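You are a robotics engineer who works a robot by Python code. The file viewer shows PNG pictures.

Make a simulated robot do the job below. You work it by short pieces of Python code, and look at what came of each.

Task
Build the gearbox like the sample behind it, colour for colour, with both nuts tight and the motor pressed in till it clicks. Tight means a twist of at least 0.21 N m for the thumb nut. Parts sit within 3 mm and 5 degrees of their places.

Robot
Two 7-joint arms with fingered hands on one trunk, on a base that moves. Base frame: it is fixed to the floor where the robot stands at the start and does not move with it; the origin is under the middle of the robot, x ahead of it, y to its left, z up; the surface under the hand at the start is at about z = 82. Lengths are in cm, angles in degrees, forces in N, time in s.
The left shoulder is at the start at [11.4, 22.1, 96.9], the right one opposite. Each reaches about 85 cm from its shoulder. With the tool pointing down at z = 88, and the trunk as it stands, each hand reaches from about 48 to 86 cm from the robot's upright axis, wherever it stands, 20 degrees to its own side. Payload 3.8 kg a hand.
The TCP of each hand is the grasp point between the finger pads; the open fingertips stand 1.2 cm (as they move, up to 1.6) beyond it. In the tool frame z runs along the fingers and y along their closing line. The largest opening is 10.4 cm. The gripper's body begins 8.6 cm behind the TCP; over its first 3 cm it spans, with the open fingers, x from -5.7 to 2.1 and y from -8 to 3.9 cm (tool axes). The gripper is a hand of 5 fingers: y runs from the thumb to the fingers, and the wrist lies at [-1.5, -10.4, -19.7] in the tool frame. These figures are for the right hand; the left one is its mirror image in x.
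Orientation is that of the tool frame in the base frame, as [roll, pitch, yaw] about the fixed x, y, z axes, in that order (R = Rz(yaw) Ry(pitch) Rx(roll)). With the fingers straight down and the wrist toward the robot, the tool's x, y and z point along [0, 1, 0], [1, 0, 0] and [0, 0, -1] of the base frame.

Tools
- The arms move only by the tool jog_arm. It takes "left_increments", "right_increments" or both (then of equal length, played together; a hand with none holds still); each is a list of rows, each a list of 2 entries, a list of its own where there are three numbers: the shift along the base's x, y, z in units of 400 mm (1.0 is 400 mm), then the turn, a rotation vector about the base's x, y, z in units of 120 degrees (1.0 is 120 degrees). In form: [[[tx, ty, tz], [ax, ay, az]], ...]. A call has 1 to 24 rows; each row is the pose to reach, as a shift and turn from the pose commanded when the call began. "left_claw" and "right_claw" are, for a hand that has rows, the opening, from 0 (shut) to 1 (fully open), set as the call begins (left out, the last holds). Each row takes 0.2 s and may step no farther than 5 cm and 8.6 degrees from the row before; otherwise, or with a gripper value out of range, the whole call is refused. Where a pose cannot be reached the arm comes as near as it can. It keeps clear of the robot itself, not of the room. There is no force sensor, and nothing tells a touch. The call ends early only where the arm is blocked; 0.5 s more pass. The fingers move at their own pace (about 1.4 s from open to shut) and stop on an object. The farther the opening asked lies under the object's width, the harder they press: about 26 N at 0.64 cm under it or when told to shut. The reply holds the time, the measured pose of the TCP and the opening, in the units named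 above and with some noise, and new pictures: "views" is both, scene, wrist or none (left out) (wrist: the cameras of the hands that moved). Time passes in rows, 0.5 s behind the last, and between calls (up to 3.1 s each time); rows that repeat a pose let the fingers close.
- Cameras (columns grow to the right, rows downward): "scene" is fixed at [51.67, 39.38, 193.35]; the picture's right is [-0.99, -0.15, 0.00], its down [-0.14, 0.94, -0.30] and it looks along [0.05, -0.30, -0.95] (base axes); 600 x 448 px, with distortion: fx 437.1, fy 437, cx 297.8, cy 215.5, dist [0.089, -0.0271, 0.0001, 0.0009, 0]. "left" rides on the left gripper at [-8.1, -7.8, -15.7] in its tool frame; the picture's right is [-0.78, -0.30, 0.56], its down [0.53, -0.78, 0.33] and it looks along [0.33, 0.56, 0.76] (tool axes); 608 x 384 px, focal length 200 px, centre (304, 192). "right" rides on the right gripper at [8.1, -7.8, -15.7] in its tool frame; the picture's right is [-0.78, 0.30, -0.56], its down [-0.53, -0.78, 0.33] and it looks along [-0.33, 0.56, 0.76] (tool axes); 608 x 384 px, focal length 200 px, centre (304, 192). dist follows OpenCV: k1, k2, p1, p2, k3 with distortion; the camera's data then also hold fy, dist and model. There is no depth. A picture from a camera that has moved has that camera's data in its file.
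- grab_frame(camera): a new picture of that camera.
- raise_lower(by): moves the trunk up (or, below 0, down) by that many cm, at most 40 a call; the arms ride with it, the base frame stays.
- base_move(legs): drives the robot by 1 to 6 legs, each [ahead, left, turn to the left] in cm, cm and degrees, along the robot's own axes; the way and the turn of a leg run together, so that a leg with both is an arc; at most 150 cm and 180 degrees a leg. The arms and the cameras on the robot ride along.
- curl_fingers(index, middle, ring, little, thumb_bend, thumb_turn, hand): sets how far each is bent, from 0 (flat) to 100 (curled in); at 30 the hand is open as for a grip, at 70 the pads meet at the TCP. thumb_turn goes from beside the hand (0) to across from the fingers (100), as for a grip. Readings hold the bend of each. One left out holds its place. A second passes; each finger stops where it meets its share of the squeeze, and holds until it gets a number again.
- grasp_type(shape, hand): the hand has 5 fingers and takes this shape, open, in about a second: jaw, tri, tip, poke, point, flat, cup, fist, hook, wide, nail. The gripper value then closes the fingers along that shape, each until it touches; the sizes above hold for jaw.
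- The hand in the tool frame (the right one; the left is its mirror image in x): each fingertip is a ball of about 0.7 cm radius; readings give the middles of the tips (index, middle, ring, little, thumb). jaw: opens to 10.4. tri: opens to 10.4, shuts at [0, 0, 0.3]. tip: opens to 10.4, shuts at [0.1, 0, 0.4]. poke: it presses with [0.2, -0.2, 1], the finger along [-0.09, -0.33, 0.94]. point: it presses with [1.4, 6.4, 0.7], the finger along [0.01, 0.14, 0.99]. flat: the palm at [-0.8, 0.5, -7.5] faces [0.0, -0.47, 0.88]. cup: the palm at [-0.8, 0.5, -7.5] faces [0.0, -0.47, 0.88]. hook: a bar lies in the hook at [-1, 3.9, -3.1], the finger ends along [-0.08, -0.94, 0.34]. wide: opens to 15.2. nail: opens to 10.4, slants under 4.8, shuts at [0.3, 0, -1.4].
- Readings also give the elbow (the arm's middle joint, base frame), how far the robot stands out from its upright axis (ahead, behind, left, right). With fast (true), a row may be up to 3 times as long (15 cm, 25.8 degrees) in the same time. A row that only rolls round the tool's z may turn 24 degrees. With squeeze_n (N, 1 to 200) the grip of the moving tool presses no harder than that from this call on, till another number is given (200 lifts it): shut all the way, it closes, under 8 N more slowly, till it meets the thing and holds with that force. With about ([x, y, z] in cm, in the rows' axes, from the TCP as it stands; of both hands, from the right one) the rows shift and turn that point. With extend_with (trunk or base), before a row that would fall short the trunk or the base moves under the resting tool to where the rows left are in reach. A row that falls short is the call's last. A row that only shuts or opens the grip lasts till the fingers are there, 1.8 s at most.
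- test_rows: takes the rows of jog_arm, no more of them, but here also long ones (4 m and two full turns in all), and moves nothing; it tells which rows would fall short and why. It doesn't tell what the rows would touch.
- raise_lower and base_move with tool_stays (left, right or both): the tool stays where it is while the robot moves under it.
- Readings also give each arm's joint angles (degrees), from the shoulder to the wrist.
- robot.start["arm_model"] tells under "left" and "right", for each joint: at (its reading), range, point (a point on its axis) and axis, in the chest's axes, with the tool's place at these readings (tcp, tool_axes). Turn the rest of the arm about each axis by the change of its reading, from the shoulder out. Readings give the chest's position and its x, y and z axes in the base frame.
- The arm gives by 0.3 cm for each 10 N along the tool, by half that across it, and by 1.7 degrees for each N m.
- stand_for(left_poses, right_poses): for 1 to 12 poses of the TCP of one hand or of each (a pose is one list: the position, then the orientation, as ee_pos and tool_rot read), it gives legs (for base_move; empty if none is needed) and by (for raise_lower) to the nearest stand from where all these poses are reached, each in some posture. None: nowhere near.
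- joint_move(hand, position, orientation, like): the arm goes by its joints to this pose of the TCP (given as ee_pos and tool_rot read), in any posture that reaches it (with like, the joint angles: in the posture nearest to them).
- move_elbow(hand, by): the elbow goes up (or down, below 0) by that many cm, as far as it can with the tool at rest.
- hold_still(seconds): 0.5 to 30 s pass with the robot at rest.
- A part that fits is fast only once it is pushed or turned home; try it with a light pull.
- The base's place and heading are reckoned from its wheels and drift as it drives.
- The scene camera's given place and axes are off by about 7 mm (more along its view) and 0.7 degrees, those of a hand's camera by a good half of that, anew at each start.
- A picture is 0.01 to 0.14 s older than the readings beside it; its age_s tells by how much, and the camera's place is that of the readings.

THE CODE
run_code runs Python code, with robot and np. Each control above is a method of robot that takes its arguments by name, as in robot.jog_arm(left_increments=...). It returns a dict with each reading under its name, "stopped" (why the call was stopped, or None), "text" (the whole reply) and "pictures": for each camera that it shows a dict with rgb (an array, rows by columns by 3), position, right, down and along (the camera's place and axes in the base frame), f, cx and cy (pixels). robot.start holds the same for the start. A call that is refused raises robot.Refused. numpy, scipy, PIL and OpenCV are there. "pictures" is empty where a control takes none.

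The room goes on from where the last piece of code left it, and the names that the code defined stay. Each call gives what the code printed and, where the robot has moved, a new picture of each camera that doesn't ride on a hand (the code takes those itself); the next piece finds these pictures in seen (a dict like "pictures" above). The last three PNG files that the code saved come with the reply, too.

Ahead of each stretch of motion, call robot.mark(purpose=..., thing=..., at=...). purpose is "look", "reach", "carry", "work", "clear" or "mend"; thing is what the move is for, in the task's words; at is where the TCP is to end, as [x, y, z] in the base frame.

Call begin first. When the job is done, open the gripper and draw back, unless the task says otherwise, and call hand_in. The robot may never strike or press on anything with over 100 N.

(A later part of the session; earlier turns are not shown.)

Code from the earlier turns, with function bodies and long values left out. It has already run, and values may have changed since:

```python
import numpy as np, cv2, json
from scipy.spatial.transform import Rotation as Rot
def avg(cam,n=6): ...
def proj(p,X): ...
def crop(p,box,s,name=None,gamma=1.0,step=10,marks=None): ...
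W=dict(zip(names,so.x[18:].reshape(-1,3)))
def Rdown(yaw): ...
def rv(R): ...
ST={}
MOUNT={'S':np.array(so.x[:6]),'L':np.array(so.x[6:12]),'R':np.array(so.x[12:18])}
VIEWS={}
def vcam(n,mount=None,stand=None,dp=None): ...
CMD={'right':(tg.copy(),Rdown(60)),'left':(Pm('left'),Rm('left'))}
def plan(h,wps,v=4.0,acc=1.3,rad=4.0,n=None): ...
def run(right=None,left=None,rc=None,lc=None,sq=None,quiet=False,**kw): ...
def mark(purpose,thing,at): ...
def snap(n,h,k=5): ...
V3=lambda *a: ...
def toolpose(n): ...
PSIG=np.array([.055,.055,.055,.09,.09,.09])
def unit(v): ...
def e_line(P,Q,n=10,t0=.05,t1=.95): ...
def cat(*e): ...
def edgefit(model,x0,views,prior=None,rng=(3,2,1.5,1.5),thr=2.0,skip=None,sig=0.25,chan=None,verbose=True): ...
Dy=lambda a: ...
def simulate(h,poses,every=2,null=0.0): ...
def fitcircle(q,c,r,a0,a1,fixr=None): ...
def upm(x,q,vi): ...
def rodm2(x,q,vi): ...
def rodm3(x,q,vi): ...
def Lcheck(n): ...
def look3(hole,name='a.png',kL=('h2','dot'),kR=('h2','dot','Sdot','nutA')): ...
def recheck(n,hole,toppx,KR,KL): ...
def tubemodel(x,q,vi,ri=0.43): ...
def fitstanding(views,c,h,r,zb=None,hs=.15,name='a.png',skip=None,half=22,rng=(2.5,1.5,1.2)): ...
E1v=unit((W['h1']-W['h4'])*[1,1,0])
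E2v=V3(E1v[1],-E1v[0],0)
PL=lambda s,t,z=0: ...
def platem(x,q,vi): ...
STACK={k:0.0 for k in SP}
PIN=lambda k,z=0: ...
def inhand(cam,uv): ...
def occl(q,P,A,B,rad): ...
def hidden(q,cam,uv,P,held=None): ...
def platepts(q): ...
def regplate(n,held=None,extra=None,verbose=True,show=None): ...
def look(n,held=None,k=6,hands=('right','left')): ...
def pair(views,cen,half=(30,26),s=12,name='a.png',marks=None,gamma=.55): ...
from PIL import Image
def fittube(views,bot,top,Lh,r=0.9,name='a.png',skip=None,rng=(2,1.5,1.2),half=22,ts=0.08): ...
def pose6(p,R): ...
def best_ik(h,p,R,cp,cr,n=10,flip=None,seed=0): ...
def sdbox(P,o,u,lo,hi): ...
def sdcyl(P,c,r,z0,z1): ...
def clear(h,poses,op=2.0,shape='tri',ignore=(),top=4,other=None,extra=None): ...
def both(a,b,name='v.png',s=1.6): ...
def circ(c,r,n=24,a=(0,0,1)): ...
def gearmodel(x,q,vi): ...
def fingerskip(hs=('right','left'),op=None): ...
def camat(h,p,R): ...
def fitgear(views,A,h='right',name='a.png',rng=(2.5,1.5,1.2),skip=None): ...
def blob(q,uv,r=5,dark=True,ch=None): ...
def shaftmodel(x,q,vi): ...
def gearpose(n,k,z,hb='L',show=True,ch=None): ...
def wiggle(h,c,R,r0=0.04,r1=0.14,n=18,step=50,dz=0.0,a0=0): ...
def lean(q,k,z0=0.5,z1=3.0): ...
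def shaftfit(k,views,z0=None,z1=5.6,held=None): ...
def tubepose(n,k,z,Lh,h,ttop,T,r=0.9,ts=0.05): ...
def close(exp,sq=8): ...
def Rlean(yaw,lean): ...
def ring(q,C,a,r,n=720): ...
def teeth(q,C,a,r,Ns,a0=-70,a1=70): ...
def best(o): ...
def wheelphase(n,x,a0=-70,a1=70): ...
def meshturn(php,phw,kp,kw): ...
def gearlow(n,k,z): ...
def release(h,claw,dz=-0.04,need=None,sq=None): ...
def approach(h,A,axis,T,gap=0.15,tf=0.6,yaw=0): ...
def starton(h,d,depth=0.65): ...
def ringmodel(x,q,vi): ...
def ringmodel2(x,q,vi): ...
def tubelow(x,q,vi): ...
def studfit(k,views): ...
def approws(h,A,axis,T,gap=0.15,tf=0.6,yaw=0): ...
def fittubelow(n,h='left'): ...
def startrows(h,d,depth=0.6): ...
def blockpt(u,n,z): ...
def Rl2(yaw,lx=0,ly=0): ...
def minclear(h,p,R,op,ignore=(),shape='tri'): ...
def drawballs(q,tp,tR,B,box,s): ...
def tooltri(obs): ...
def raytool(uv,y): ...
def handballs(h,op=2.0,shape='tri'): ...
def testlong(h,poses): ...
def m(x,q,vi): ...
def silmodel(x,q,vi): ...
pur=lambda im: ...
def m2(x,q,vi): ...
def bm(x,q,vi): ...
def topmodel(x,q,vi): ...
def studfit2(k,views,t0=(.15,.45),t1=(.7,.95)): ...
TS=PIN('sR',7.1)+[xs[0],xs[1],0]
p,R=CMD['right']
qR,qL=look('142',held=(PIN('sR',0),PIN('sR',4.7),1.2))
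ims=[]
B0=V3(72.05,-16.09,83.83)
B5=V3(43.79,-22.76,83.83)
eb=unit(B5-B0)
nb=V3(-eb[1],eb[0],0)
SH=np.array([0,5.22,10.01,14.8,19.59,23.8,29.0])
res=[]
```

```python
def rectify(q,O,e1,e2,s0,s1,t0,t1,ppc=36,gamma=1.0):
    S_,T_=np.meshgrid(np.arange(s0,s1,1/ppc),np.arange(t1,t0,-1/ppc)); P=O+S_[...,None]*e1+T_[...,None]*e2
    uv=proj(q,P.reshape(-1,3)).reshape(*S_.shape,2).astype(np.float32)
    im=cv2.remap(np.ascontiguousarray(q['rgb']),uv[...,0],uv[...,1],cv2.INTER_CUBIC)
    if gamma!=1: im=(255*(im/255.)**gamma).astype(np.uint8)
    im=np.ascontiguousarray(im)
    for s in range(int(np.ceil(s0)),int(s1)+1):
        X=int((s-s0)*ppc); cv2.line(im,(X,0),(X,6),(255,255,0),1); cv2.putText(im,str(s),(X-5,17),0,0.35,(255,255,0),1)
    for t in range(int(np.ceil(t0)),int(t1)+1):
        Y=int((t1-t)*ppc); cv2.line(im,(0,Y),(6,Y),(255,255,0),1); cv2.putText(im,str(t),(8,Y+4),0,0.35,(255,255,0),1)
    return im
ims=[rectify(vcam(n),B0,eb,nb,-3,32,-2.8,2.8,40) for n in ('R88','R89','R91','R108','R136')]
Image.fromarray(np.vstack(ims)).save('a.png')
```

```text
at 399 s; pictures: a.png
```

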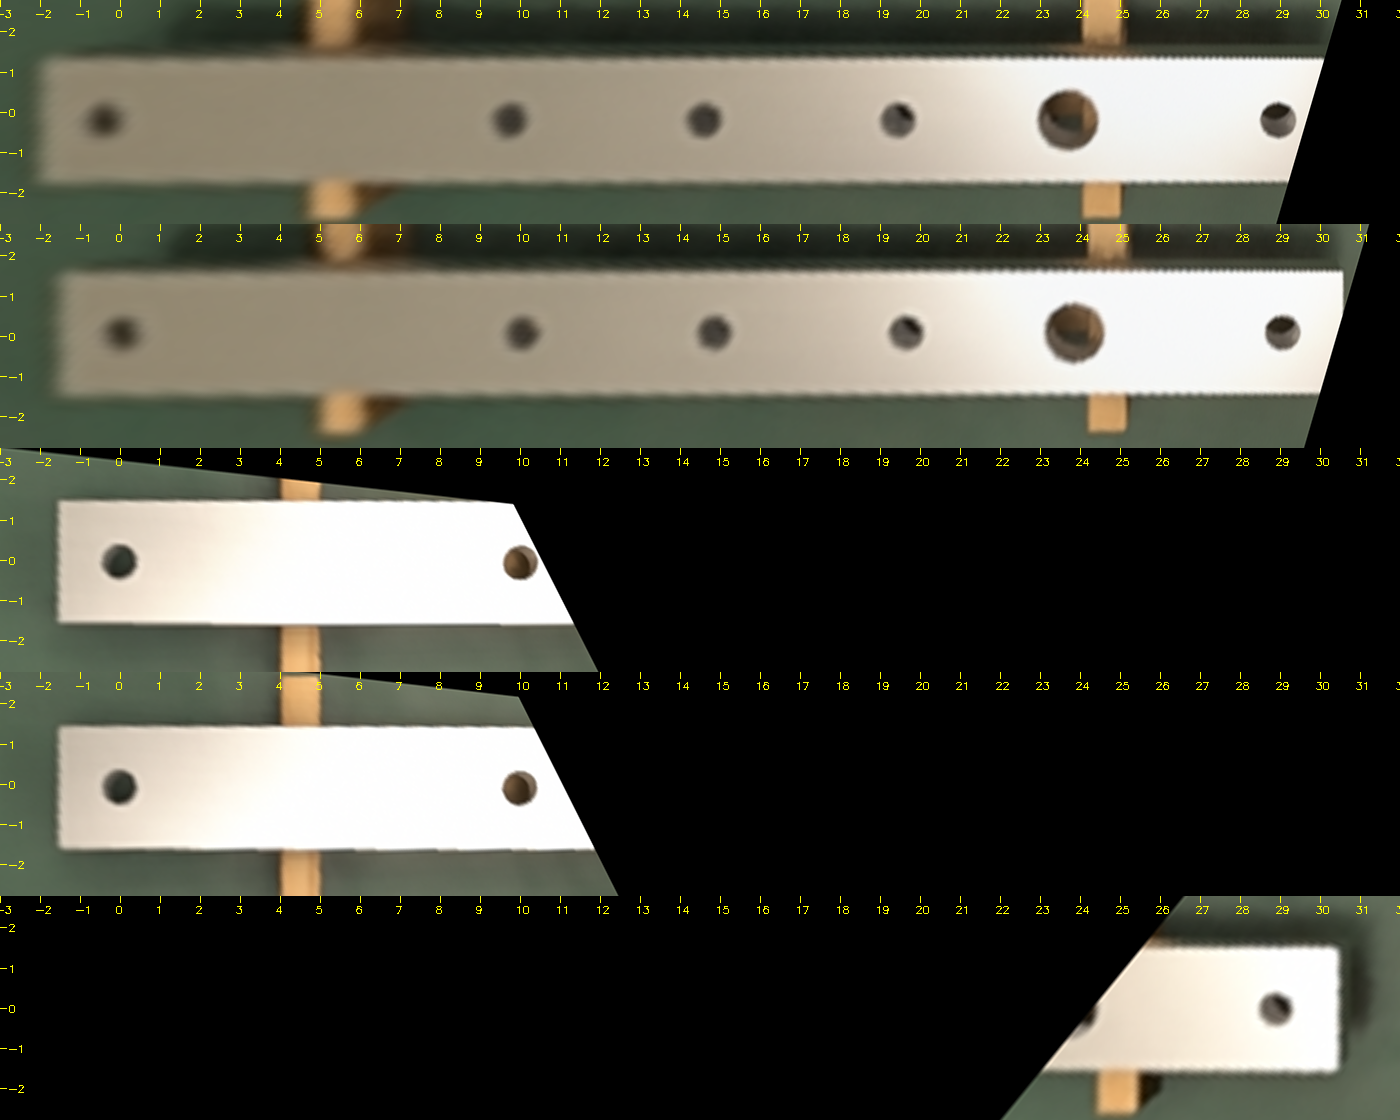

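```python
s=avg('scene',10)
a=crop(s,(262,218,422,250),8,None,1.6,step=10)
b=crop(s,(262,218,422,250),8,None,3.5,step=10)
Image.fromarray(np.vstack([a,b])).save('s.png')
print({k:np.round(v,2).tolist() for k,v in W.items()})
```

```text
{'yel': [83.15, -22.9, 83.93], 'blu': [59.65, -30.87, 83.87], 'ora': [40.01, -33.5, 83.86], 'red': [37.37, -12.19, 83.82], 'blkR': [71.55, -32.85, 84.53], 'tubeR': [33.9, -21.5, 86.51], 'b0': [72.05, -16.09, 83.86], 'b2': [62.3, -18.38, 83.85], 'b3': [57.62, -19.49, 83.87], 'b4': [52.96, -20.59, 83.85], 'bm': [48.86, -21.57, 83.79], 'b5': [43.79, -22.76, 83.79], 'sh1': [64.59, -6.65, 89.84], 'sh2': [60.62, -6.77, 89.82], 'sh3': [56.63, -6.83, 89.82], 'sh4': [52.65, -6.89, 89.84], 'shb1': [64.76, -6.19, 84.21], 'shb4': [52.67, -6.46, 84.22], 'h4': [77.95, 5.46, 83.91], 'h3': [76.8, 10.11, 83.91], 'h2': [75.64, 14.75, 83.91], 'h1': [74.49, 19.41, 83.91], 'dot': [75.81, 25.63, 83.95], 'stRt': [79.17, 0.4, 91.03], 'stRb': [79.24, 0.43, 84.05], 'stLt': [72.24, 28.62, 90.87], 'stLb': [72.12, 29.05, 84.12], 'w1': [61.94, 25.9, 82.77], 'w2': [55.73, 27.14, 82.76], 'blkL': [62.82, 34.16, 84.61], 'purL': [71.96, 45.55, 83.69], 'purR': [39.08, 0.64, 83.71], 'Snut': [60.34, 14.59, 100.02], 'Smot': [55.19, 13.71, 102.27], 'Ss1': [51.04, 13.04, 98.8], 'Ss2': [46.31, 12.26, 98.78], 'Ss3': [41.59, 11.49, 98.7], 'blockTop': [66.69, 9.68, 90.87], 'blockTop2': [64.74, 21.34, 90.77], 'Splate': [62.98, 10.54, 92.79], 'Splate2': [61.53, 19.31, 92.6], 'plC': [75.26, -2.46, 84.01], 'plC2': [67.65, 29.66, 82.87], 'rackC': [50.21, -8.92, 84.37], 'Sdot': [57.15, 11.21, 92.94], 'tubeL': [48.42, 35.15, 86.56], 'nutA': [65.1, 41.34, 83.39], 'nutB': [53.85, 40.94, 83.31], 'rod': [72.45, 16.53, 103.92], 'Li': [72.84, 15.44, 106.41], 'Lt': [70.18, 16.7, 106.52]}
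at 399 s; pictures: s.png
```

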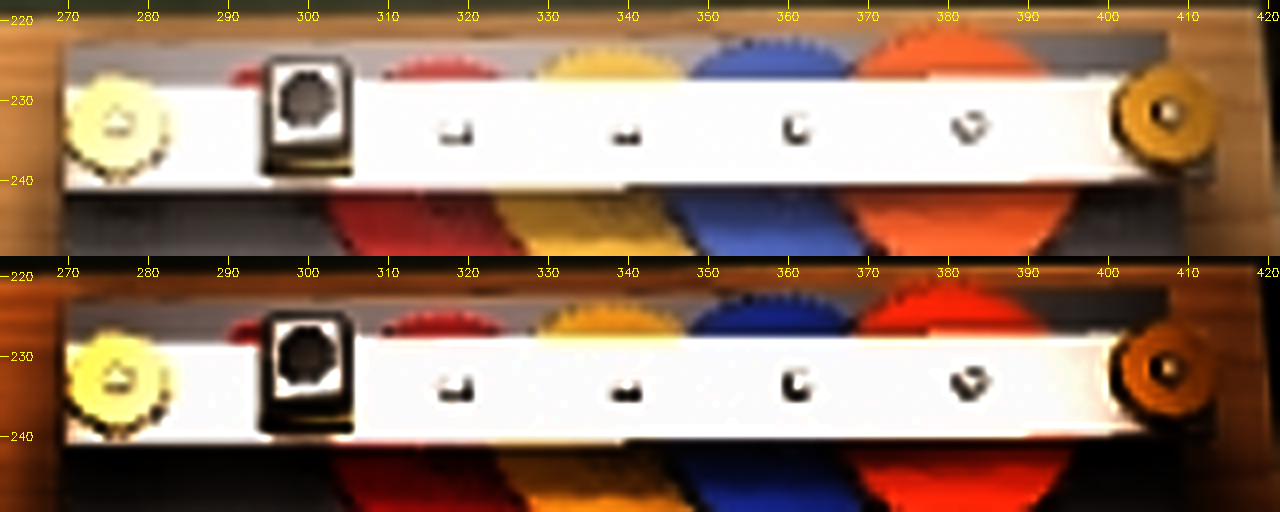

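```python
p,R=CMD['right']
BC=B0+14.45*eb; YB=np.degrees(np.arctan2(eb[1],eb[0]))%360-90; RBar=Rdown(YB); print(BC,YB)
hv=V3(BC[0],BC[1],87.6)
wps=[(p+[0,0,4.6],R),(V3(70,-10,95),Rdown(52)),(hv+[0,0,4],RBar),(hv,RBar)]
pl=plan('right',wps,v=4.2,rad=4); print(len(pl)); clear('right',pl[1:],5,top=5); simulate('right',pl+[(hv-[0,0,3.9],RBar)],every=4)
mark('reach','bar',V3(BC[0],BC[1],83.7))
run(right=pl,rc=0.5)
snap('R143','right',6); q=vcam('R143')
crop(q,(0,0,608,384),2,'v.png',0.8,step=50,marks=proj(q,B0+SH[:,None]*eb))
```

```text
[ 57.99 -19.41  83.83] 103.28006540847304
19
  clear right wall 2.2 @0 [1.0, 4.6, -3.3]; sR 2.3 @0 [0.0, -3.2, 0.3]; table 4.6 @17 [0.8, 3.2, 0.4]; h4 5.0 @0 [0.0, -3.2, 0.3]; rack 6.7 @17 [-0.9, 4.3, -1.0]
0 [79.24  0.32 90.57] q [ 133.   27. -101.   71.   80.  -71.   52.] err 0.0 m 37 elb [ 46. -25. 106.] wr [ 69.  -2. 110.] cam [ 71.   8. 106.]
4 [76.13 -3.15 94.69] q [135.  38. -96.  79.  88. -70.  32.] err 0.0 m 35 elb [ 44. -30. 107.] wr [ 67.  -8. 114.] cam [ 66.   2. 110.]
8 [70.64 -9.25 94.93] q [132.  54. -89.  87. 105. -71.  -6.] err 0.0 m 38 elb [ 40. -37. 104.] wr [ 65. -18. 115.] cam [ 59. -10. 111.]
12 [ 63.91 -14.77  93.28] q [127.  65. -84.  91. 122. -82. -40.] err 0.0 m 33 elb [ 37. -41. 101.] wr [ 63. -25. 113.] cam [ 54. -21. 109.]
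16 [ 58.06 -19.35  90.02] q [123.  73. -83.  95. 130. -93. -65.] err 0.0 m 22 elb [ 34. -43. 100.] wr [ 62. -29. 110.] cam [ 52. -29. 106.]
19 [ 57.99 -19.41  83.7 ] q [117.  76. -86.  99. 128. -86. -70.] err 0.0 m 29 elb [ 33. -44.  98.] wr [ 62. -29. 103.] cam [ 52. -29.  99.]
right n 19 at [ 57.88 -19.45  87.47] err [-0.11 -0.04 -0.13] [0.1  0.02 0.02] open 5.11 q [119.  74. -84.  97. 129. -90. -68.] elb [ 33. -43.  99.]
at 403 s; pictures: scene, v.png
```

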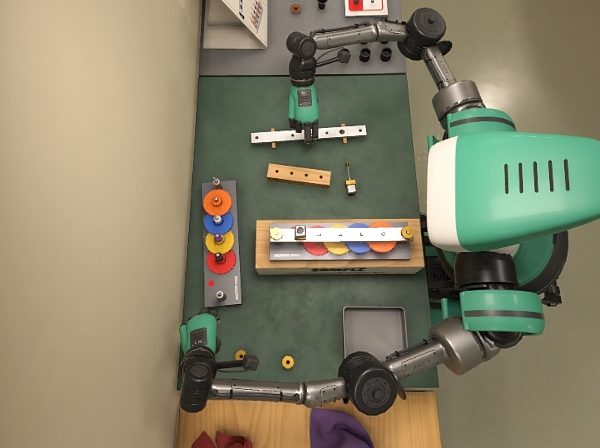

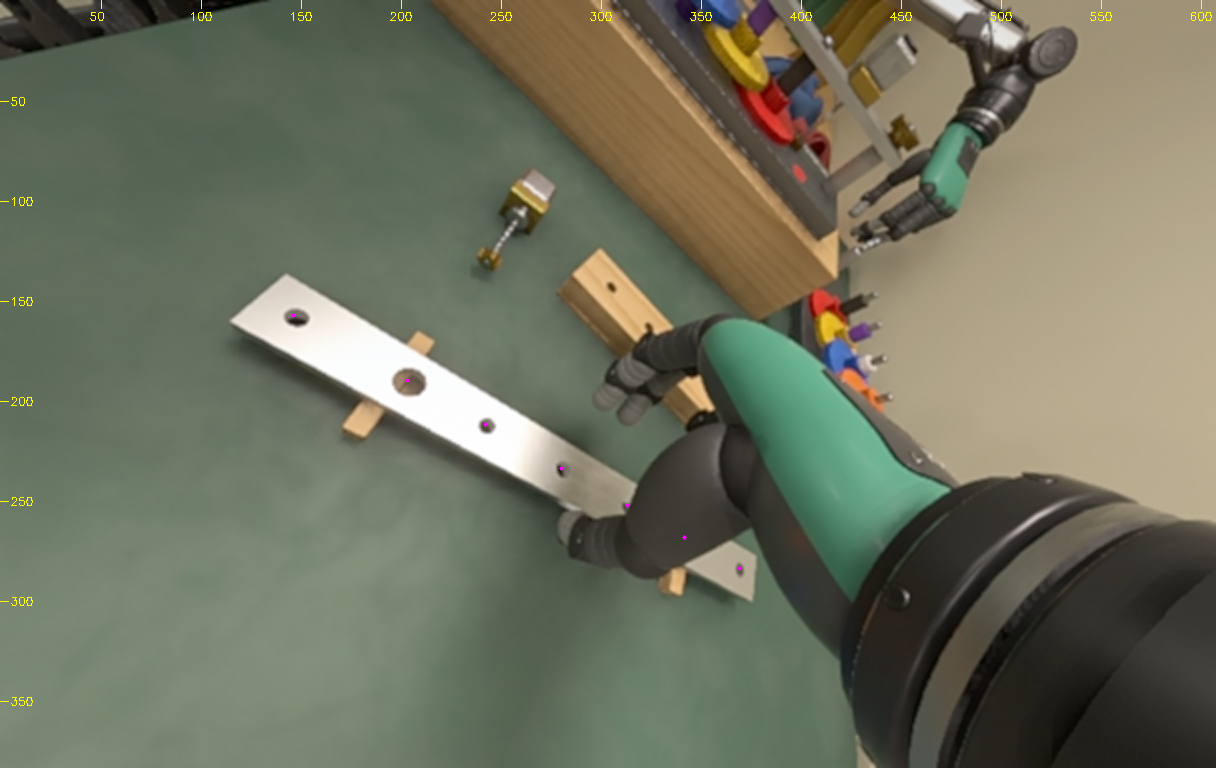

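```python
SHV=np.array([0,10.01,14.8,19.59,23.8,29.0]); RHV=np.array([.44,.44,.44,.44,.75,.44])
def barframe(x):
    # x: centre (s=14.5, top face), yaw(deg of b0->b5), pitch (deg, motor end up), roll (deg)
    Rb=Rot.from_euler('ZYX',[x[3],-x[4],x[5]],degrees=True).as_matrix(); return np.array(x[:3]),Rb
def barpt(x,s,t=0,z=0):
    c,Rb=barframe(x); return c+Rb@V3(s-14.5,t,z)
def barmodel(x,q,vi,hw=1.5,sh=None,rh=None,ends=(-1.5,30.5),bottom=None):
    c,Rb=barframe(x); P=lambda s,t,z=0: c+Rb@V3(s-14.5,t,z); sh=SHV if sh is None else sh; rh=RHV if rh is None else rh
    e=[e_line(P(ends[0],hw),P(ends[1],hw),36),e_line(P(ends[0],-hw),P(ends[1],-hw),36),e_line(P(ends[0],-hw),P(ends[0],hw),6),e_line(P(ends[1],-hw),P(ends[1],hw),6)]
    t=np.radians(np.arange(0,360,30))[:,None]
    for s,r in zip(sh,rh): e.append((P(s,0)+r*(np.cos(t)*Rb[:,0]+np.sin(t)*Rb[:,1]),-np.sin(t)*Rb[:,0]+np.cos(t)*Rb[:,1]))
    return cat(*e)
x0=np.r_[B0+14.5*eb,YB+90,0,0]
def mfree(x,q,vi): return barmodel(np.r_[x[0],x[1],x[2],x[3],0,0],q,vi,hw=x[4],sh=np.r_[0,x[5:9],29.0],rh=np.r_[[x[9]]*4,x[10],x[9]],ends=x[11:13])
def handskip(q,vi,uv,P): return fingerskip(('right',))(q,vi,uv,P)|(uv[:,0]>378)
xb,sd,dbg=edgefit(mfree,np.r_[x0[:4],1.5,SHV[1:5],.44,.75,-1.5,30.5],[q],skip=handskip,rng=(3,2,1.2,1),thr=3)
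def show(q,model,x,dbg,box,s,name,gamma=.8,vi=0):
    im=crop(q,box,s,None,gamma,marks=np.atleast_2d(proj(q,model(x,q,vi)[0])),step=20)
    for m in dbg.get(vi,[]): cv2.circle(im,(int((m[0]-box[0]+.5)*s),int((m[1]-box[1]+.5)*s)),1,(0,255,0),-1)
    if name: Image.fromarray(im).save(name)
    return im
show(q,mfree,xb,dbg,(105,125,390,310),4.6,'a.png');
```

```text
fit [76.154, -34.116, 129.432, 193.224, 55.82, 53.861, 47.684, 41.368, 35.829, -0.533, -0.943, 8.139, 27.011] sd [nan, nan, nan, nan, nan, nan, nan, nan, nan, nan, nan, nan, nan] n [60] med 0.11 px
at 403 s; pictures: a.png
```

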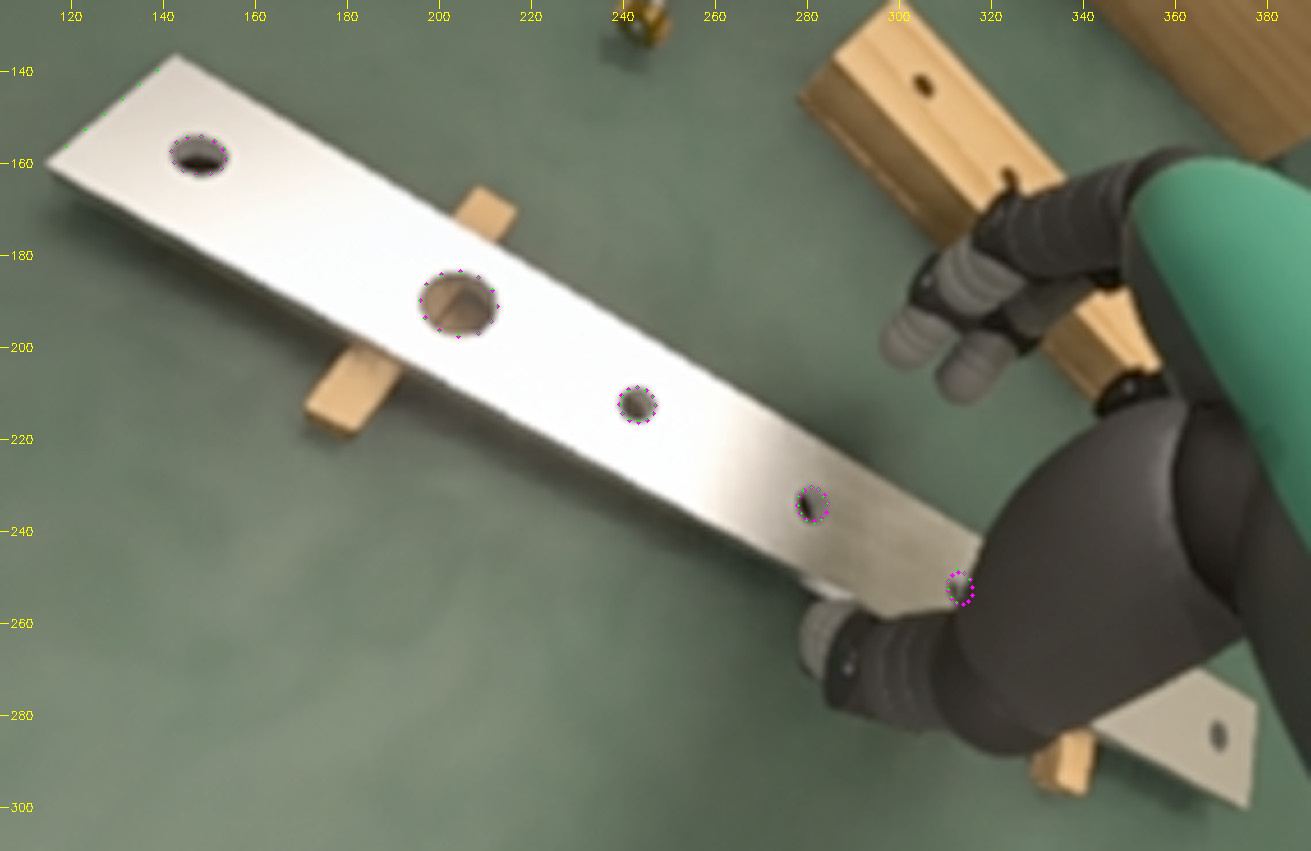

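```python
def polymask(*polys):
    M=np.zeros((384,608),np.uint8)
    for p_ in polys: cv2.fillPoly(M,[np.array(p_,np.int32)],1)
    return M
def maskskip(Ms):
    def sk(q,vi,uv,P):
        M=Ms[vi]
        if M is None: return np.zeros(len(P),bool)
        if callable(M): return M(q,vi,uv,P)
        return M[np.clip(np.round(uv[:,1]).astype(int),0,383),np.clip(np.round(uv[:,0]).astype(int),0,607)]>0
    return sk
M1=polymask([(275,248),(295,254),(310,254),(315,235),(345,205),(400,200),(400,330),(380,272),(364,271),(342,285),(320,292),(276,275)])
xb,sd,dbg=edgefit(mfree,np.r_[x0[:4],1.5,SHV[1:5],.44,.75,-1.5,30.5],[q],skip=maskskip([M1]),rng=(3,2,1.2,1),thr=3)
show(q,mfree,xb,dbg,(105,125,390,310),4.6,'a.png');
print(x0)
```

```text
fit [58.071, -19.403, 83.796, 193.17, 1.55, -6.757, 14.78, 19.586, 23.802, 0.403, 0.718, -1.547, 30.513] sd [nan, nan, nan, nan, nan, nan, nan, nan, nan, nan, nan, nan, nan] n [119] med 0.09 px
[ 57.94 -19.42  83.83 193.28   0.     0.  ]
at 403 s; pictures: a.png
```

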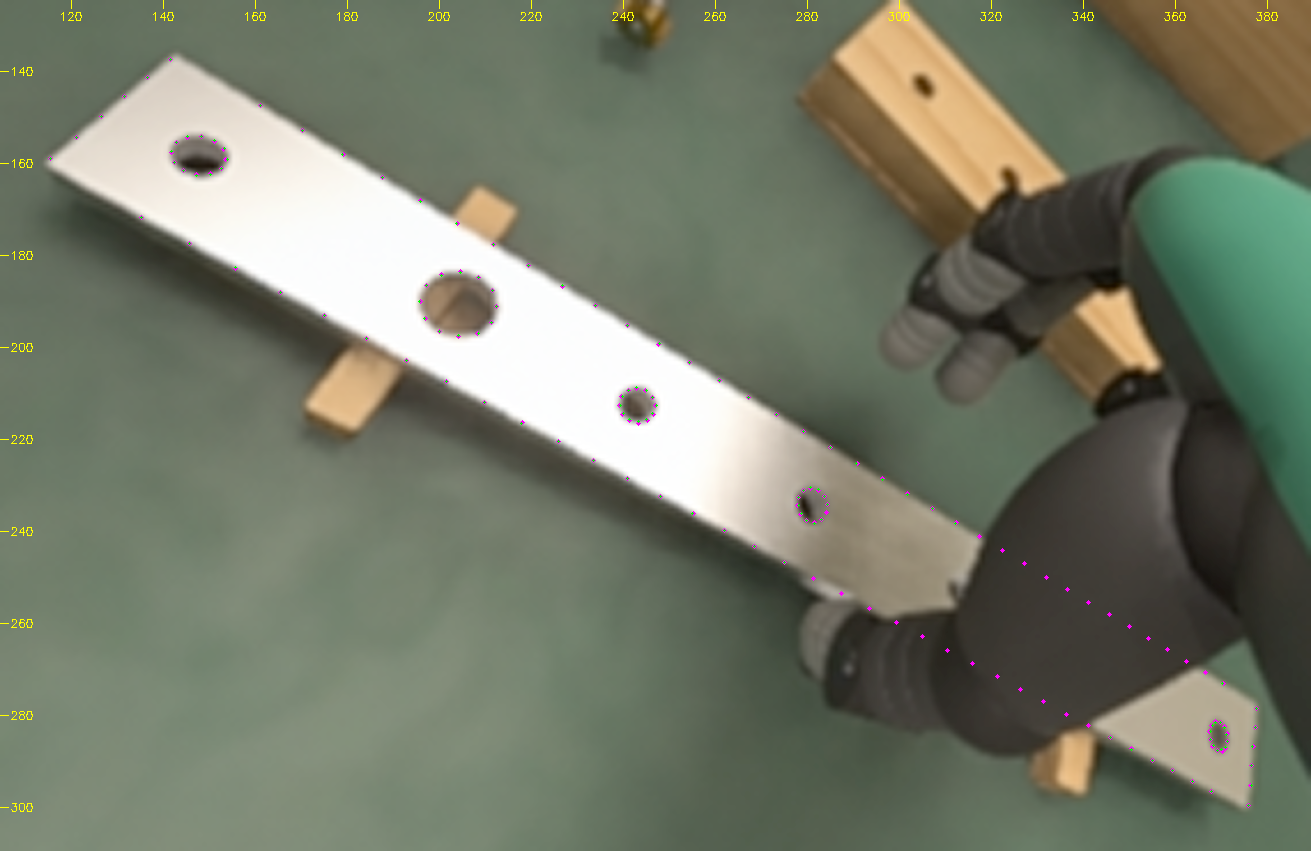

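```python
RBar=Rdown(xb[3]-90)
g=V3(xb[0],xb[1],83.68)+RBar@V3(-0.03,0.08,0)+V3(0.04,0,0)
run(right=[(g+[0,0,d],RBar) for d in (3.2,2.1,1.0,0.3,0)],rc=0.44)
run(right=[(g,RBar)]*3,rc=0,sq=20)
print(ST['right_fingertips'])
```

```text
right n 5 at [ 58.23 -19.25  83.79] err [0.11 0.07 0.11] [ 0.12 -0.07  0.03] open 4.55 q [115.  75. -85.  98. 127. -86. -70.] elb [ 33. -43.  99.]
right n 3 at [ 58.26 -19.25  83.79] err [0.14 0.07 0.11] [ 0.22 -0.05  0.03] open 2.27 q [115.  75. -85.  98. 127. -86. -70.] elb [ 33. -43.  99.]
[[0.88, 1.8, 0.4], [-0.75, 1.92, 0.4], [-2.52, -0.62, -6.08], [-3.64, -0.63, -6.68], [0.0, -2.11, 0.3]]
at 406 s; pictures: scene
```

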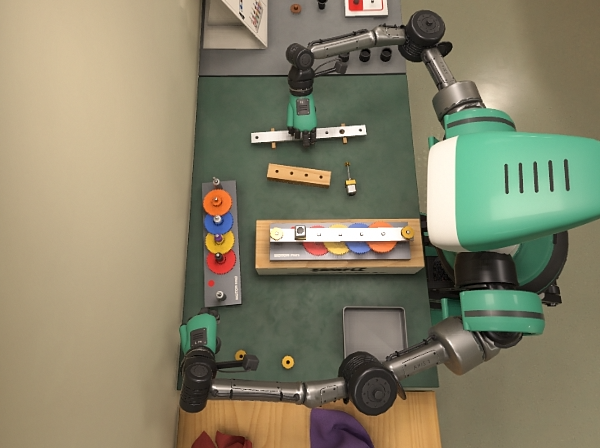

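```python
snap('R144','right',6); q=vcam('R144')
xbar=np.r_[xb[:4],0,0]
a=crop(q,(70,95,400,300),4,None,0.8,step=20,marks=proj(q,barmodel(xbar,q,0)[0]))
b=crop(q,(265,190,345,270),8,'b.png',0.7,step=10)
Image.fromarray(a).save('a.png'); print(ST['right_opening'],ST['right_bend'])
```

```text
2.27 [61.0, 61.0, 99.0, 100.0, 60.0, 100.0]
at 406 s; pictures: b.png, a.png
```

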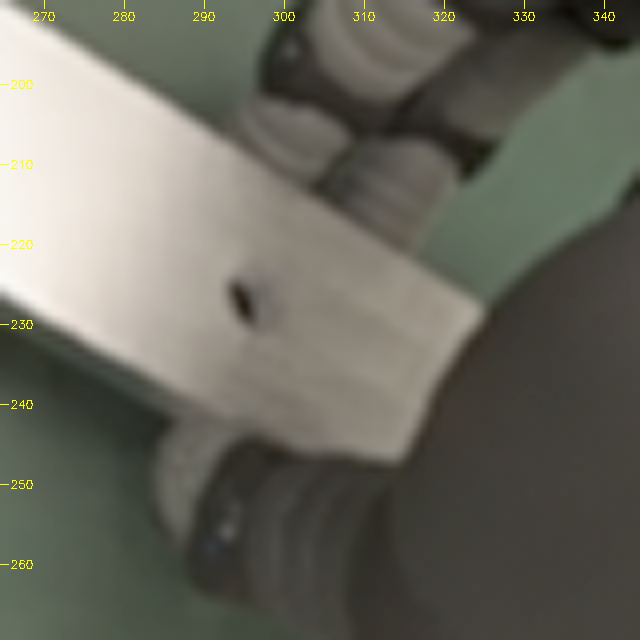

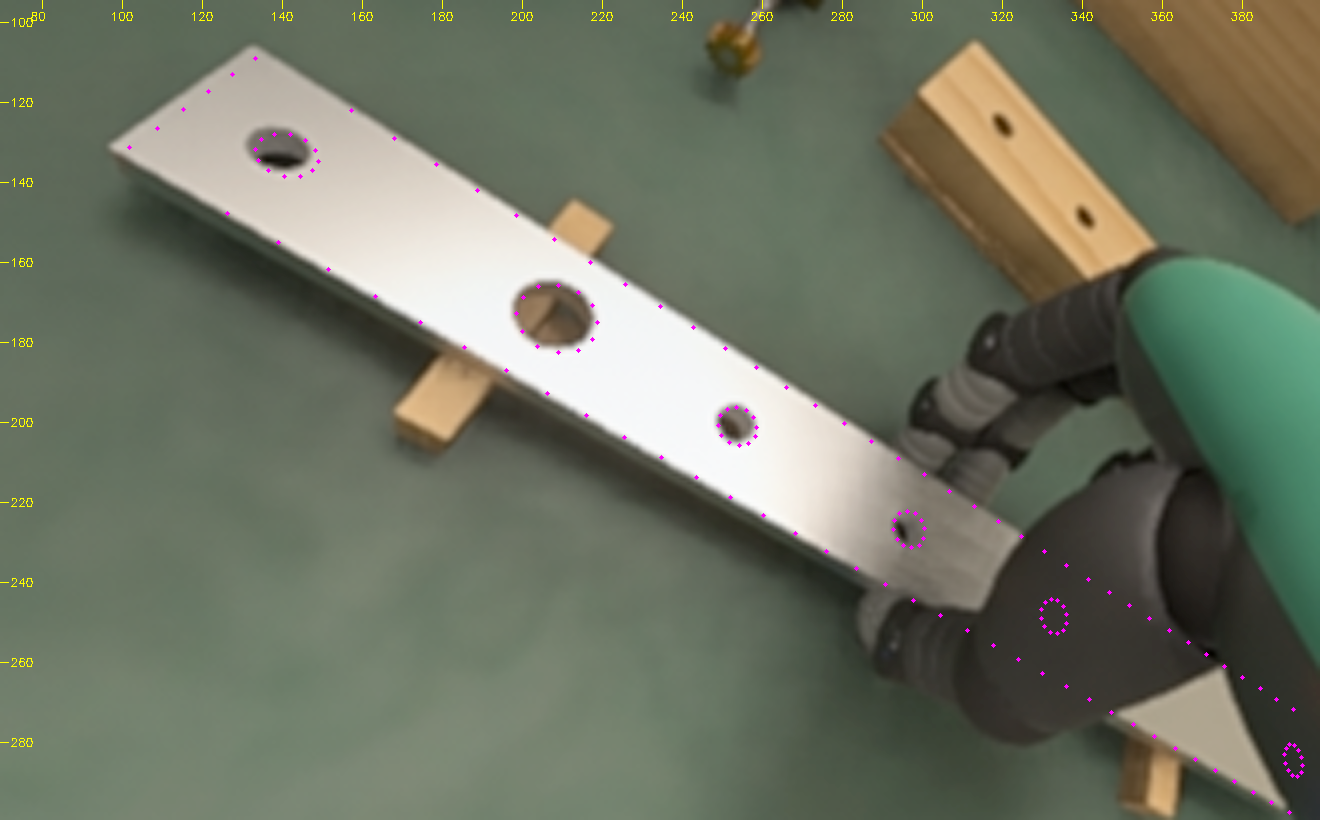

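```python
SHV=np.array([0,10.0,14.79,19.59,23.80,29.0])
MB=polymask([(283,238),(296,241),(312,244),(316,233),(325,225),(345,205),(420,200),(420,330),(388,294),(374,264),(349,275),(320,285),(283,265)],[(291,190),(330,190),(320,224),(292,208)])
def barm7(x,q,vi): return barmodel(x[:6],q,vi,hw=1.5+x[6],rh=np.array([.45,.45,.45,.45,.77,.45])-x[6],ends=(-1.5-x[6],30.5+x[6]))
x7,sd,dbg=edgefit(barm7,np.r_[xbar,0.04],[q],skip=maskskip([MB]),rng=(3,2,1.2,1),thr=3,prior=lambda x:np.r_[(x[6]-.04)/.02,x[5]/5])
show(q,barm7,x7,dbg,(85,95,400,305),4.2,'a.png')
tp,tR=toolpose('R144'); c,Rb=barframe(x7); print('in tool',tR.T@(c-tp)); print(tR.T@Rb)
# thickness from the near side's lower edge
def thm(x,q,vi): return e_line(barpt(x7,16,1.5,-x[0]),barpt(x7,30,1.5,-x[0]),24)
print(proj(q,barpt(x7,20,1.5)),proj(q,barpt(x7,20,1.5,-.8)))
xt_,sd,dbg=edgefit(thm,[.8],[q],rng=(1,1),thr=1)
crop(q,(100,120,200,200),10,'b.png',0.6,marks=proj(q,thm(xt_,q,0)[0]));
```

```text
fit [57.988, -19.48, 83.984, 193.122, -0.221, -0.453, 0.034] sd [0.006, 0.015, 0.033, 0.072, 0.156, 0.332, 0.003] n [91] med 0.09 px
in tool [ 0.24 -0.11 -0.14]
[[ 1.   -0.    0.  ]
 [-0.   -1.   -0.01]
 [ 0.    0.01 -1.  ]]
[241.24 212.47] [238.26 214.84]
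fit [0.854] sd [0.012] n [23] med 0.05 px
at 406 s; pictures: a.png, b.png
```

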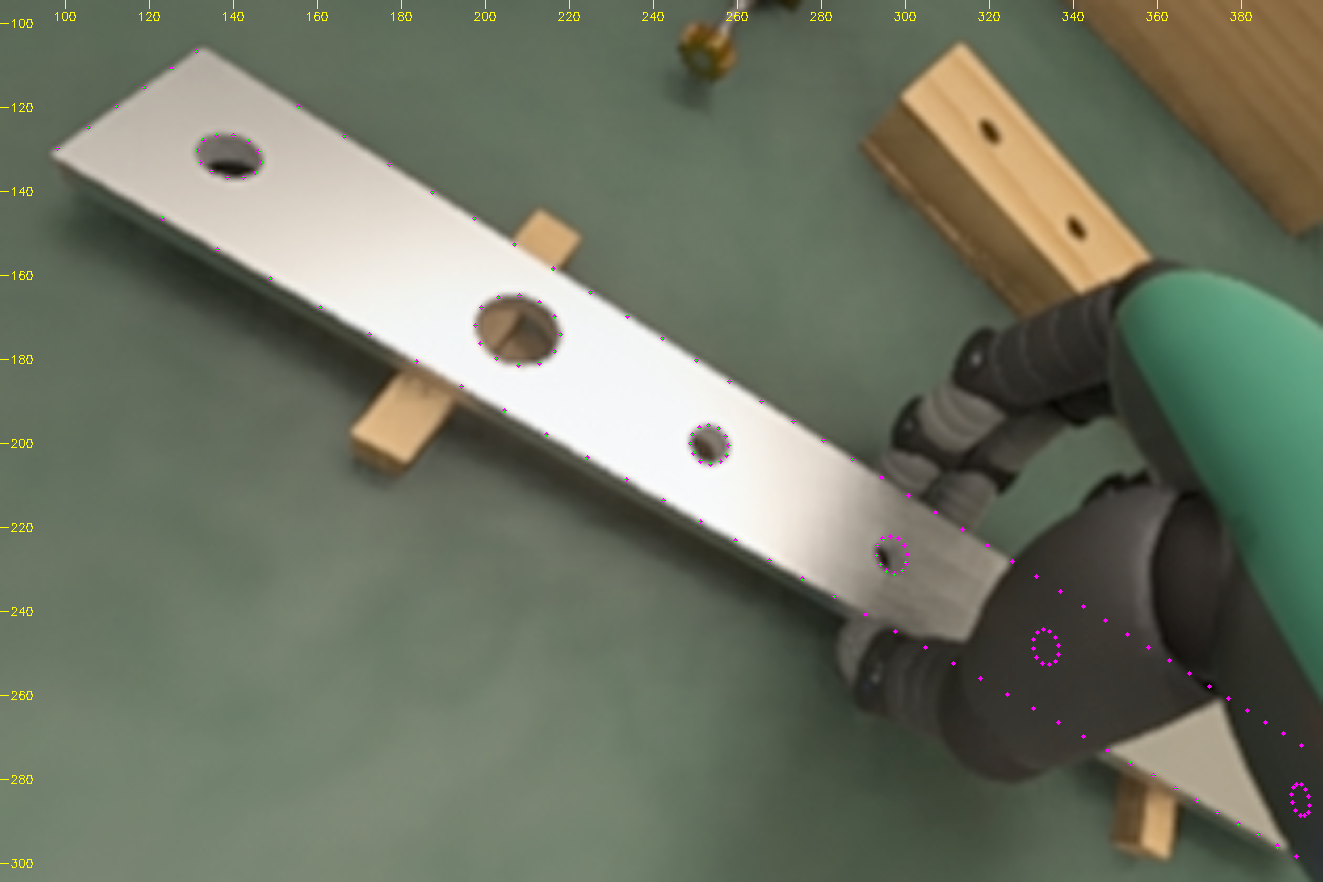

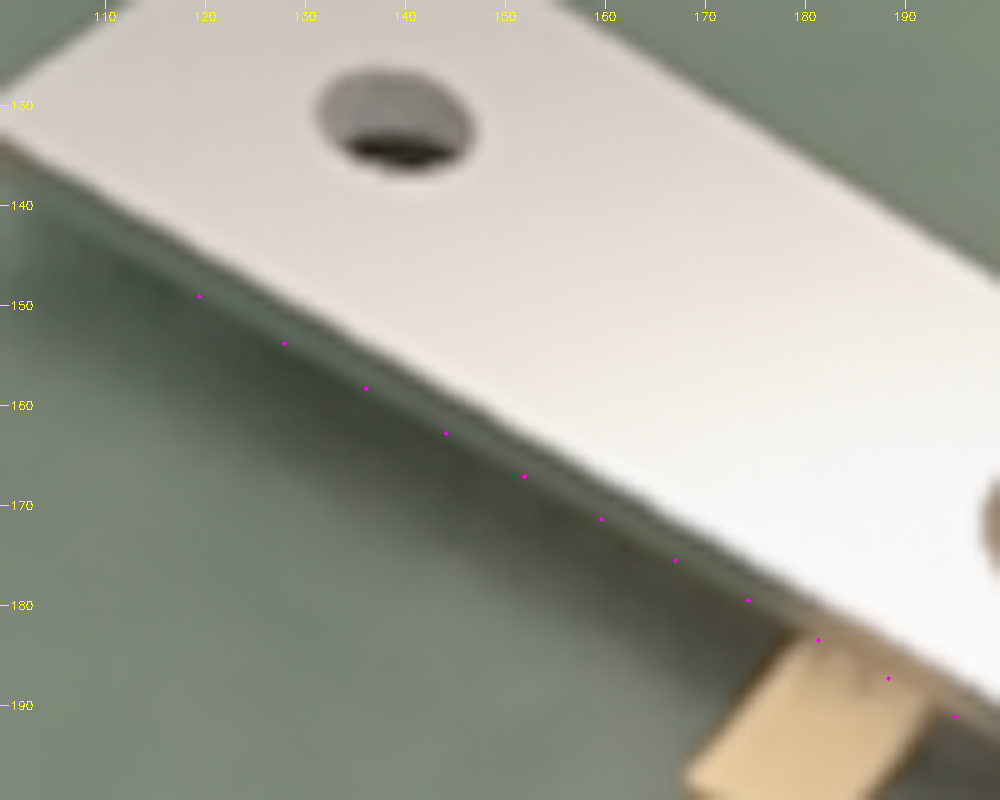

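```python
YP=np.degrees(np.arctan2(E1v[1],E1v[0])); print(YP,E2v)
BT_c=tR.T@(c-tp); BT_R=tR.T@Rb
def toolfor(xg):
    c,Rb=barframe(xg); R=Rb@BT_R.T; return c-R@BT_c,R
CG=(PIN('sL')+PIN('sR'))/2
ph,Rh=toolfor(np.r_[CG[:2],91.01+1.5+.8,YP,0,0]); Rh=Rdown(YP-90); ph=ph-V3(-0.05,0.05,0.1); print(ph)
barballs=np.array([[0.24+s,t,0.25,0.6] for s in np.arange(-15.5,15.6,1.0) for t in (-1.1,0.9)])
p,R=CMD['right']
wps=[(p+[0,0,6.5],R),(V3(70,-15,94.5),Rdown(45)),(V3(76.5,-3,95.5),Rdown(18)),(ph+[0,0,1.8],Rh),(ph,Rh)]
pre=[(p+[0,0,d],R) for d in (0.3,0.9)]
sv=CMD['right']; CMD['right']=pre[-1]; pl=pre+plan('right',wps,v=3.2,acc=0.8,rad=5); CMD['right']=sv
print(len(pl)); clear('right',pl[3:],2.5,top=9,extra=barballs,other=[CMD['left']]); simulate('right',pl,every=4)
```

```text
103.93350301660625 [0.97 0.24 0.  ]
[75.93 14.21 93.07]
29
  clear right sR 1.3 @25 [-14.3, -1.1, 0.2]; sL 1.3 @25 [14.7, -1.1, 0.2]; other 1.9 @25 [15.7, 0.9, 0.2]; h3 2.3 @25 [-4.3, -1.1, 0.2]; h2 2.3 @25 [0.7, -1.1, 0.2]; h4 2.3 @25 [-9.3, -1.1, 0.2]; h1 2.3 @25 [5.7, -1.1, 0.2]; table 3.2 @0 [0.8, 2.0, 0.4]; tubeS 3.6 @25 [14.7, -1.1, 0.2]
0 [ 58.12 -19.32  83.98] q [115.  75. -84.  98. 127. -87. -70.] err 0.0 m 28 elb [ 33. -43.  98.] wr [ 62. -29. 104.] cam [ 52. -29. 100.]
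4 [ 58.2  -19.29  87.93] q [118.  74. -82.  96. 129. -91. -67.] err 0.0 m 24 elb [ 33. -43.  99.] wr [ 62. -29. 108.] cam [ 52. -29. 104.]
8 [ 61.81 -17.98  91.52] q [122.  71. -82.  93. 124. -85. -50.] err 0.0 m 30 elb [ 35. -42. 100.] wr [ 62. -29. 111.] cam [ 53. -25. 107.]
12 [ 66.4  -16.31  93.19] q [126.  67. -83.  92. 114. -77. -27.] err 0.0 m 38 elb [ 36. -41. 101.] wr [ 63. -26. 113.] cam [ 56. -19. 109.]
16 [ 71.18 -12.68  94.66] q [130.  58. -87.  89. 100. -72.   0.] err 0.0 m 40 elb [ 39. -38. 103.] wr [ 64. -21. 114.] cam [ 60. -12. 110.]
20 [75.95 -2.6  95.37] q [132.  38. -92.  78.  86. -72.  31.] err 0.0 m 38 elb [ 44. -30. 106.] wr [ 67.  -8. 115.] cam [ 66.   2. 111.]
24 [76.08  9.73 95.03] q [132.  17. -94.  65.  83. -73.  43.] err 0.0 m 38 elb [ 46. -20. 108.] wr [ 66.   6. 115.] cam [ 66.  16. 111.]
28 [75.93 14.21 93.07] q [131.   9. -95.  59.  82. -72.  46.] err 0.0 m 32 elb [ 47. -16. 107.] wr [ 66.  10. 113.] cam [ 66.  20. 109.]
at 406 s; pictures: none, as the robot has not moved
```

```python
mark('carry','bar',V3(ph[0],ph[1],89.3))
run(right=pl[:5])
snap('R145','right',4); q=vcam('R145'); tp,tR=toolpose('R145')
def bar_from_tool(tp,tR):
    c=tp+tR@BT_c; Rb=tR@BT_R; e=Rot.from_matrix(Rb).as_euler('ZYX',degrees=True); return np.r_[c,e[0],-e[1],e[2]]
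x7,sd,dbg=edgefit(barm7,np.r_[bar_from_tool(tp,tR),0.04],[q],skip=maskskip([MB]),rng=(3,2,1.2,1),thr=3,prior=lambda x:np.r_[(x[6]-.04)/.02,x[5]/5])
c,Rb=barframe(x7); print('in tool',tR.T@(c-tp),np.degrees(rv(tR.T@Rb@BT_R.T)))
if np.abs(tR.T@(c-tp)-BT_c).max()<0.25 and abs(x7[4])<2:
    run(right=plan('right',[(p+[0,0,7.5],R)]+wps[1:],v=3.3,acc=0.9,rad=5))
    qR,qL=look('146',held=(PIN('sR',8.9),PIN('sL',8.9),2.2)); both(qR,qL,s=1.8)
```

```text
right n 5 at [ 58.16 -19.28  87.89] err [-0.04  0.01 -0.04] [ 0.14 -0.17 -0.08] open 2.27 q [118.  74. -81.  96. 128. -91. -67.] elb [ 33. -43.  99.]
fit [58.008, -19.311, 88.042, -167.371, -0.228, -0.066, 0.038] sd [0.006, 0.013, 0.026, 0.066, 0.14, 0.316, 0.003] n [96] med 0.08 px
in tool [ 0.22 -0.08 -0.08] [0.48 0.1  0.13]
right n 13 at [ 70.51 -13.56  94.55] err [0.11 0.22 0.03] [ 0.14 -0.14  0.03] open 2.27 q [132.  60. -89.  90. 103. -72.  -4.] elb [ 38. -39. 103.]
right n 12 at [76.02 14.28 92.92] err [ 0.09  0.07 -0.15] [-0.12 -0.34 -0.03] open 2.26 q [132.   9. -96.  59.  83. -71.  46.] elb [ 47. -16. 107.]
R146 dp [ 0.04 -0.02  0.06 -0.01  0.11  0.07] n 39
L146 dp [-0.04 -0.04  0.11 -0.04  0.05  0.16] n 59
at 414 s; pictures: scene, v.png
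```

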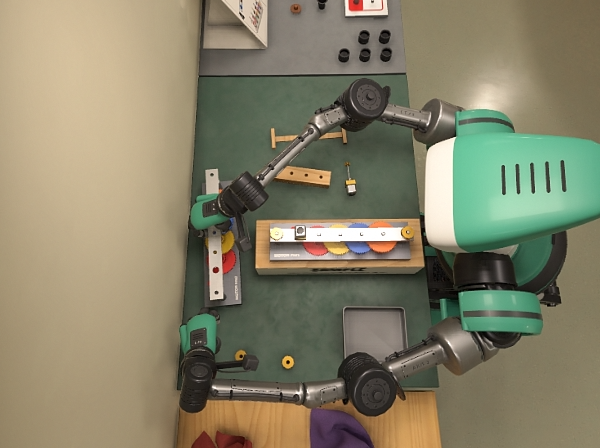

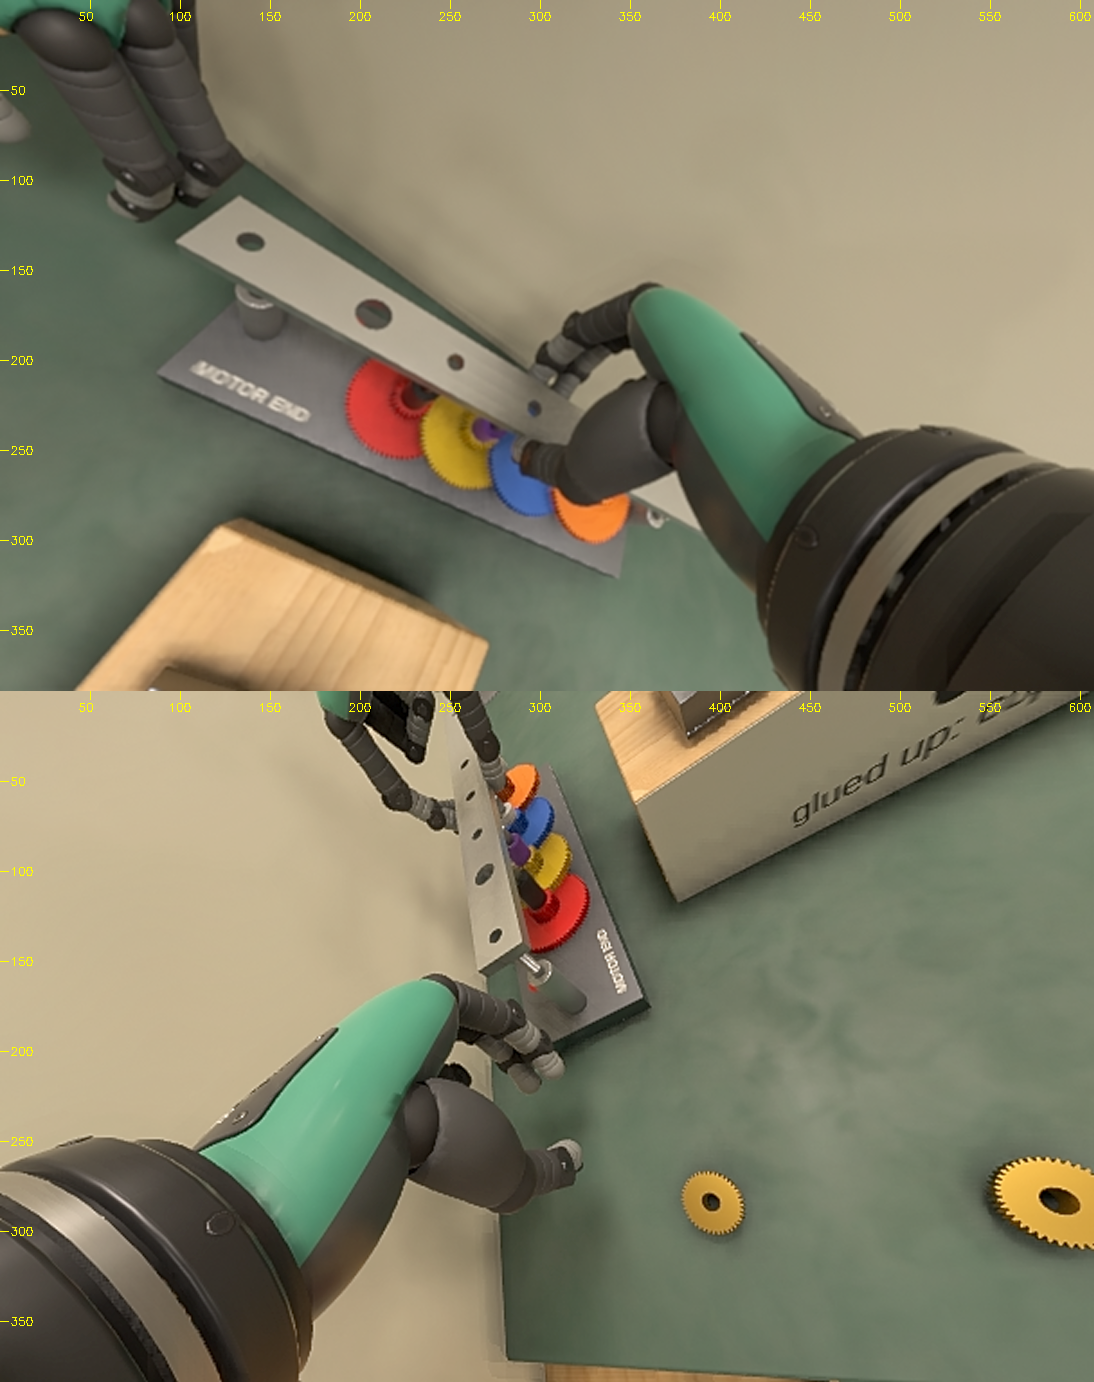

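```python
print(PSIG, MOUNT)
print([n for n in VIEWS if n[0]=='S'])
snapS=avg('scene',10)
crop(snapS,(190,160,260,315),8,'s.png',1.0,step=10);
```

```text
[0.06 0.06 0.06 0.09 0.09 0.09] {'S': array([ 0.19,  0.38, -0.13,  0.32, -0.13, -0.17]), 'L': array([-0.01, -0.28,  0.21, -0.04,  0.58, -0.2 ]), 'R': array([ 0.03, -0.01, -0.38,  0.03,  0.4 ,  0.12])}
['S', 'S0']
at 414 s; pictures: s.png
```

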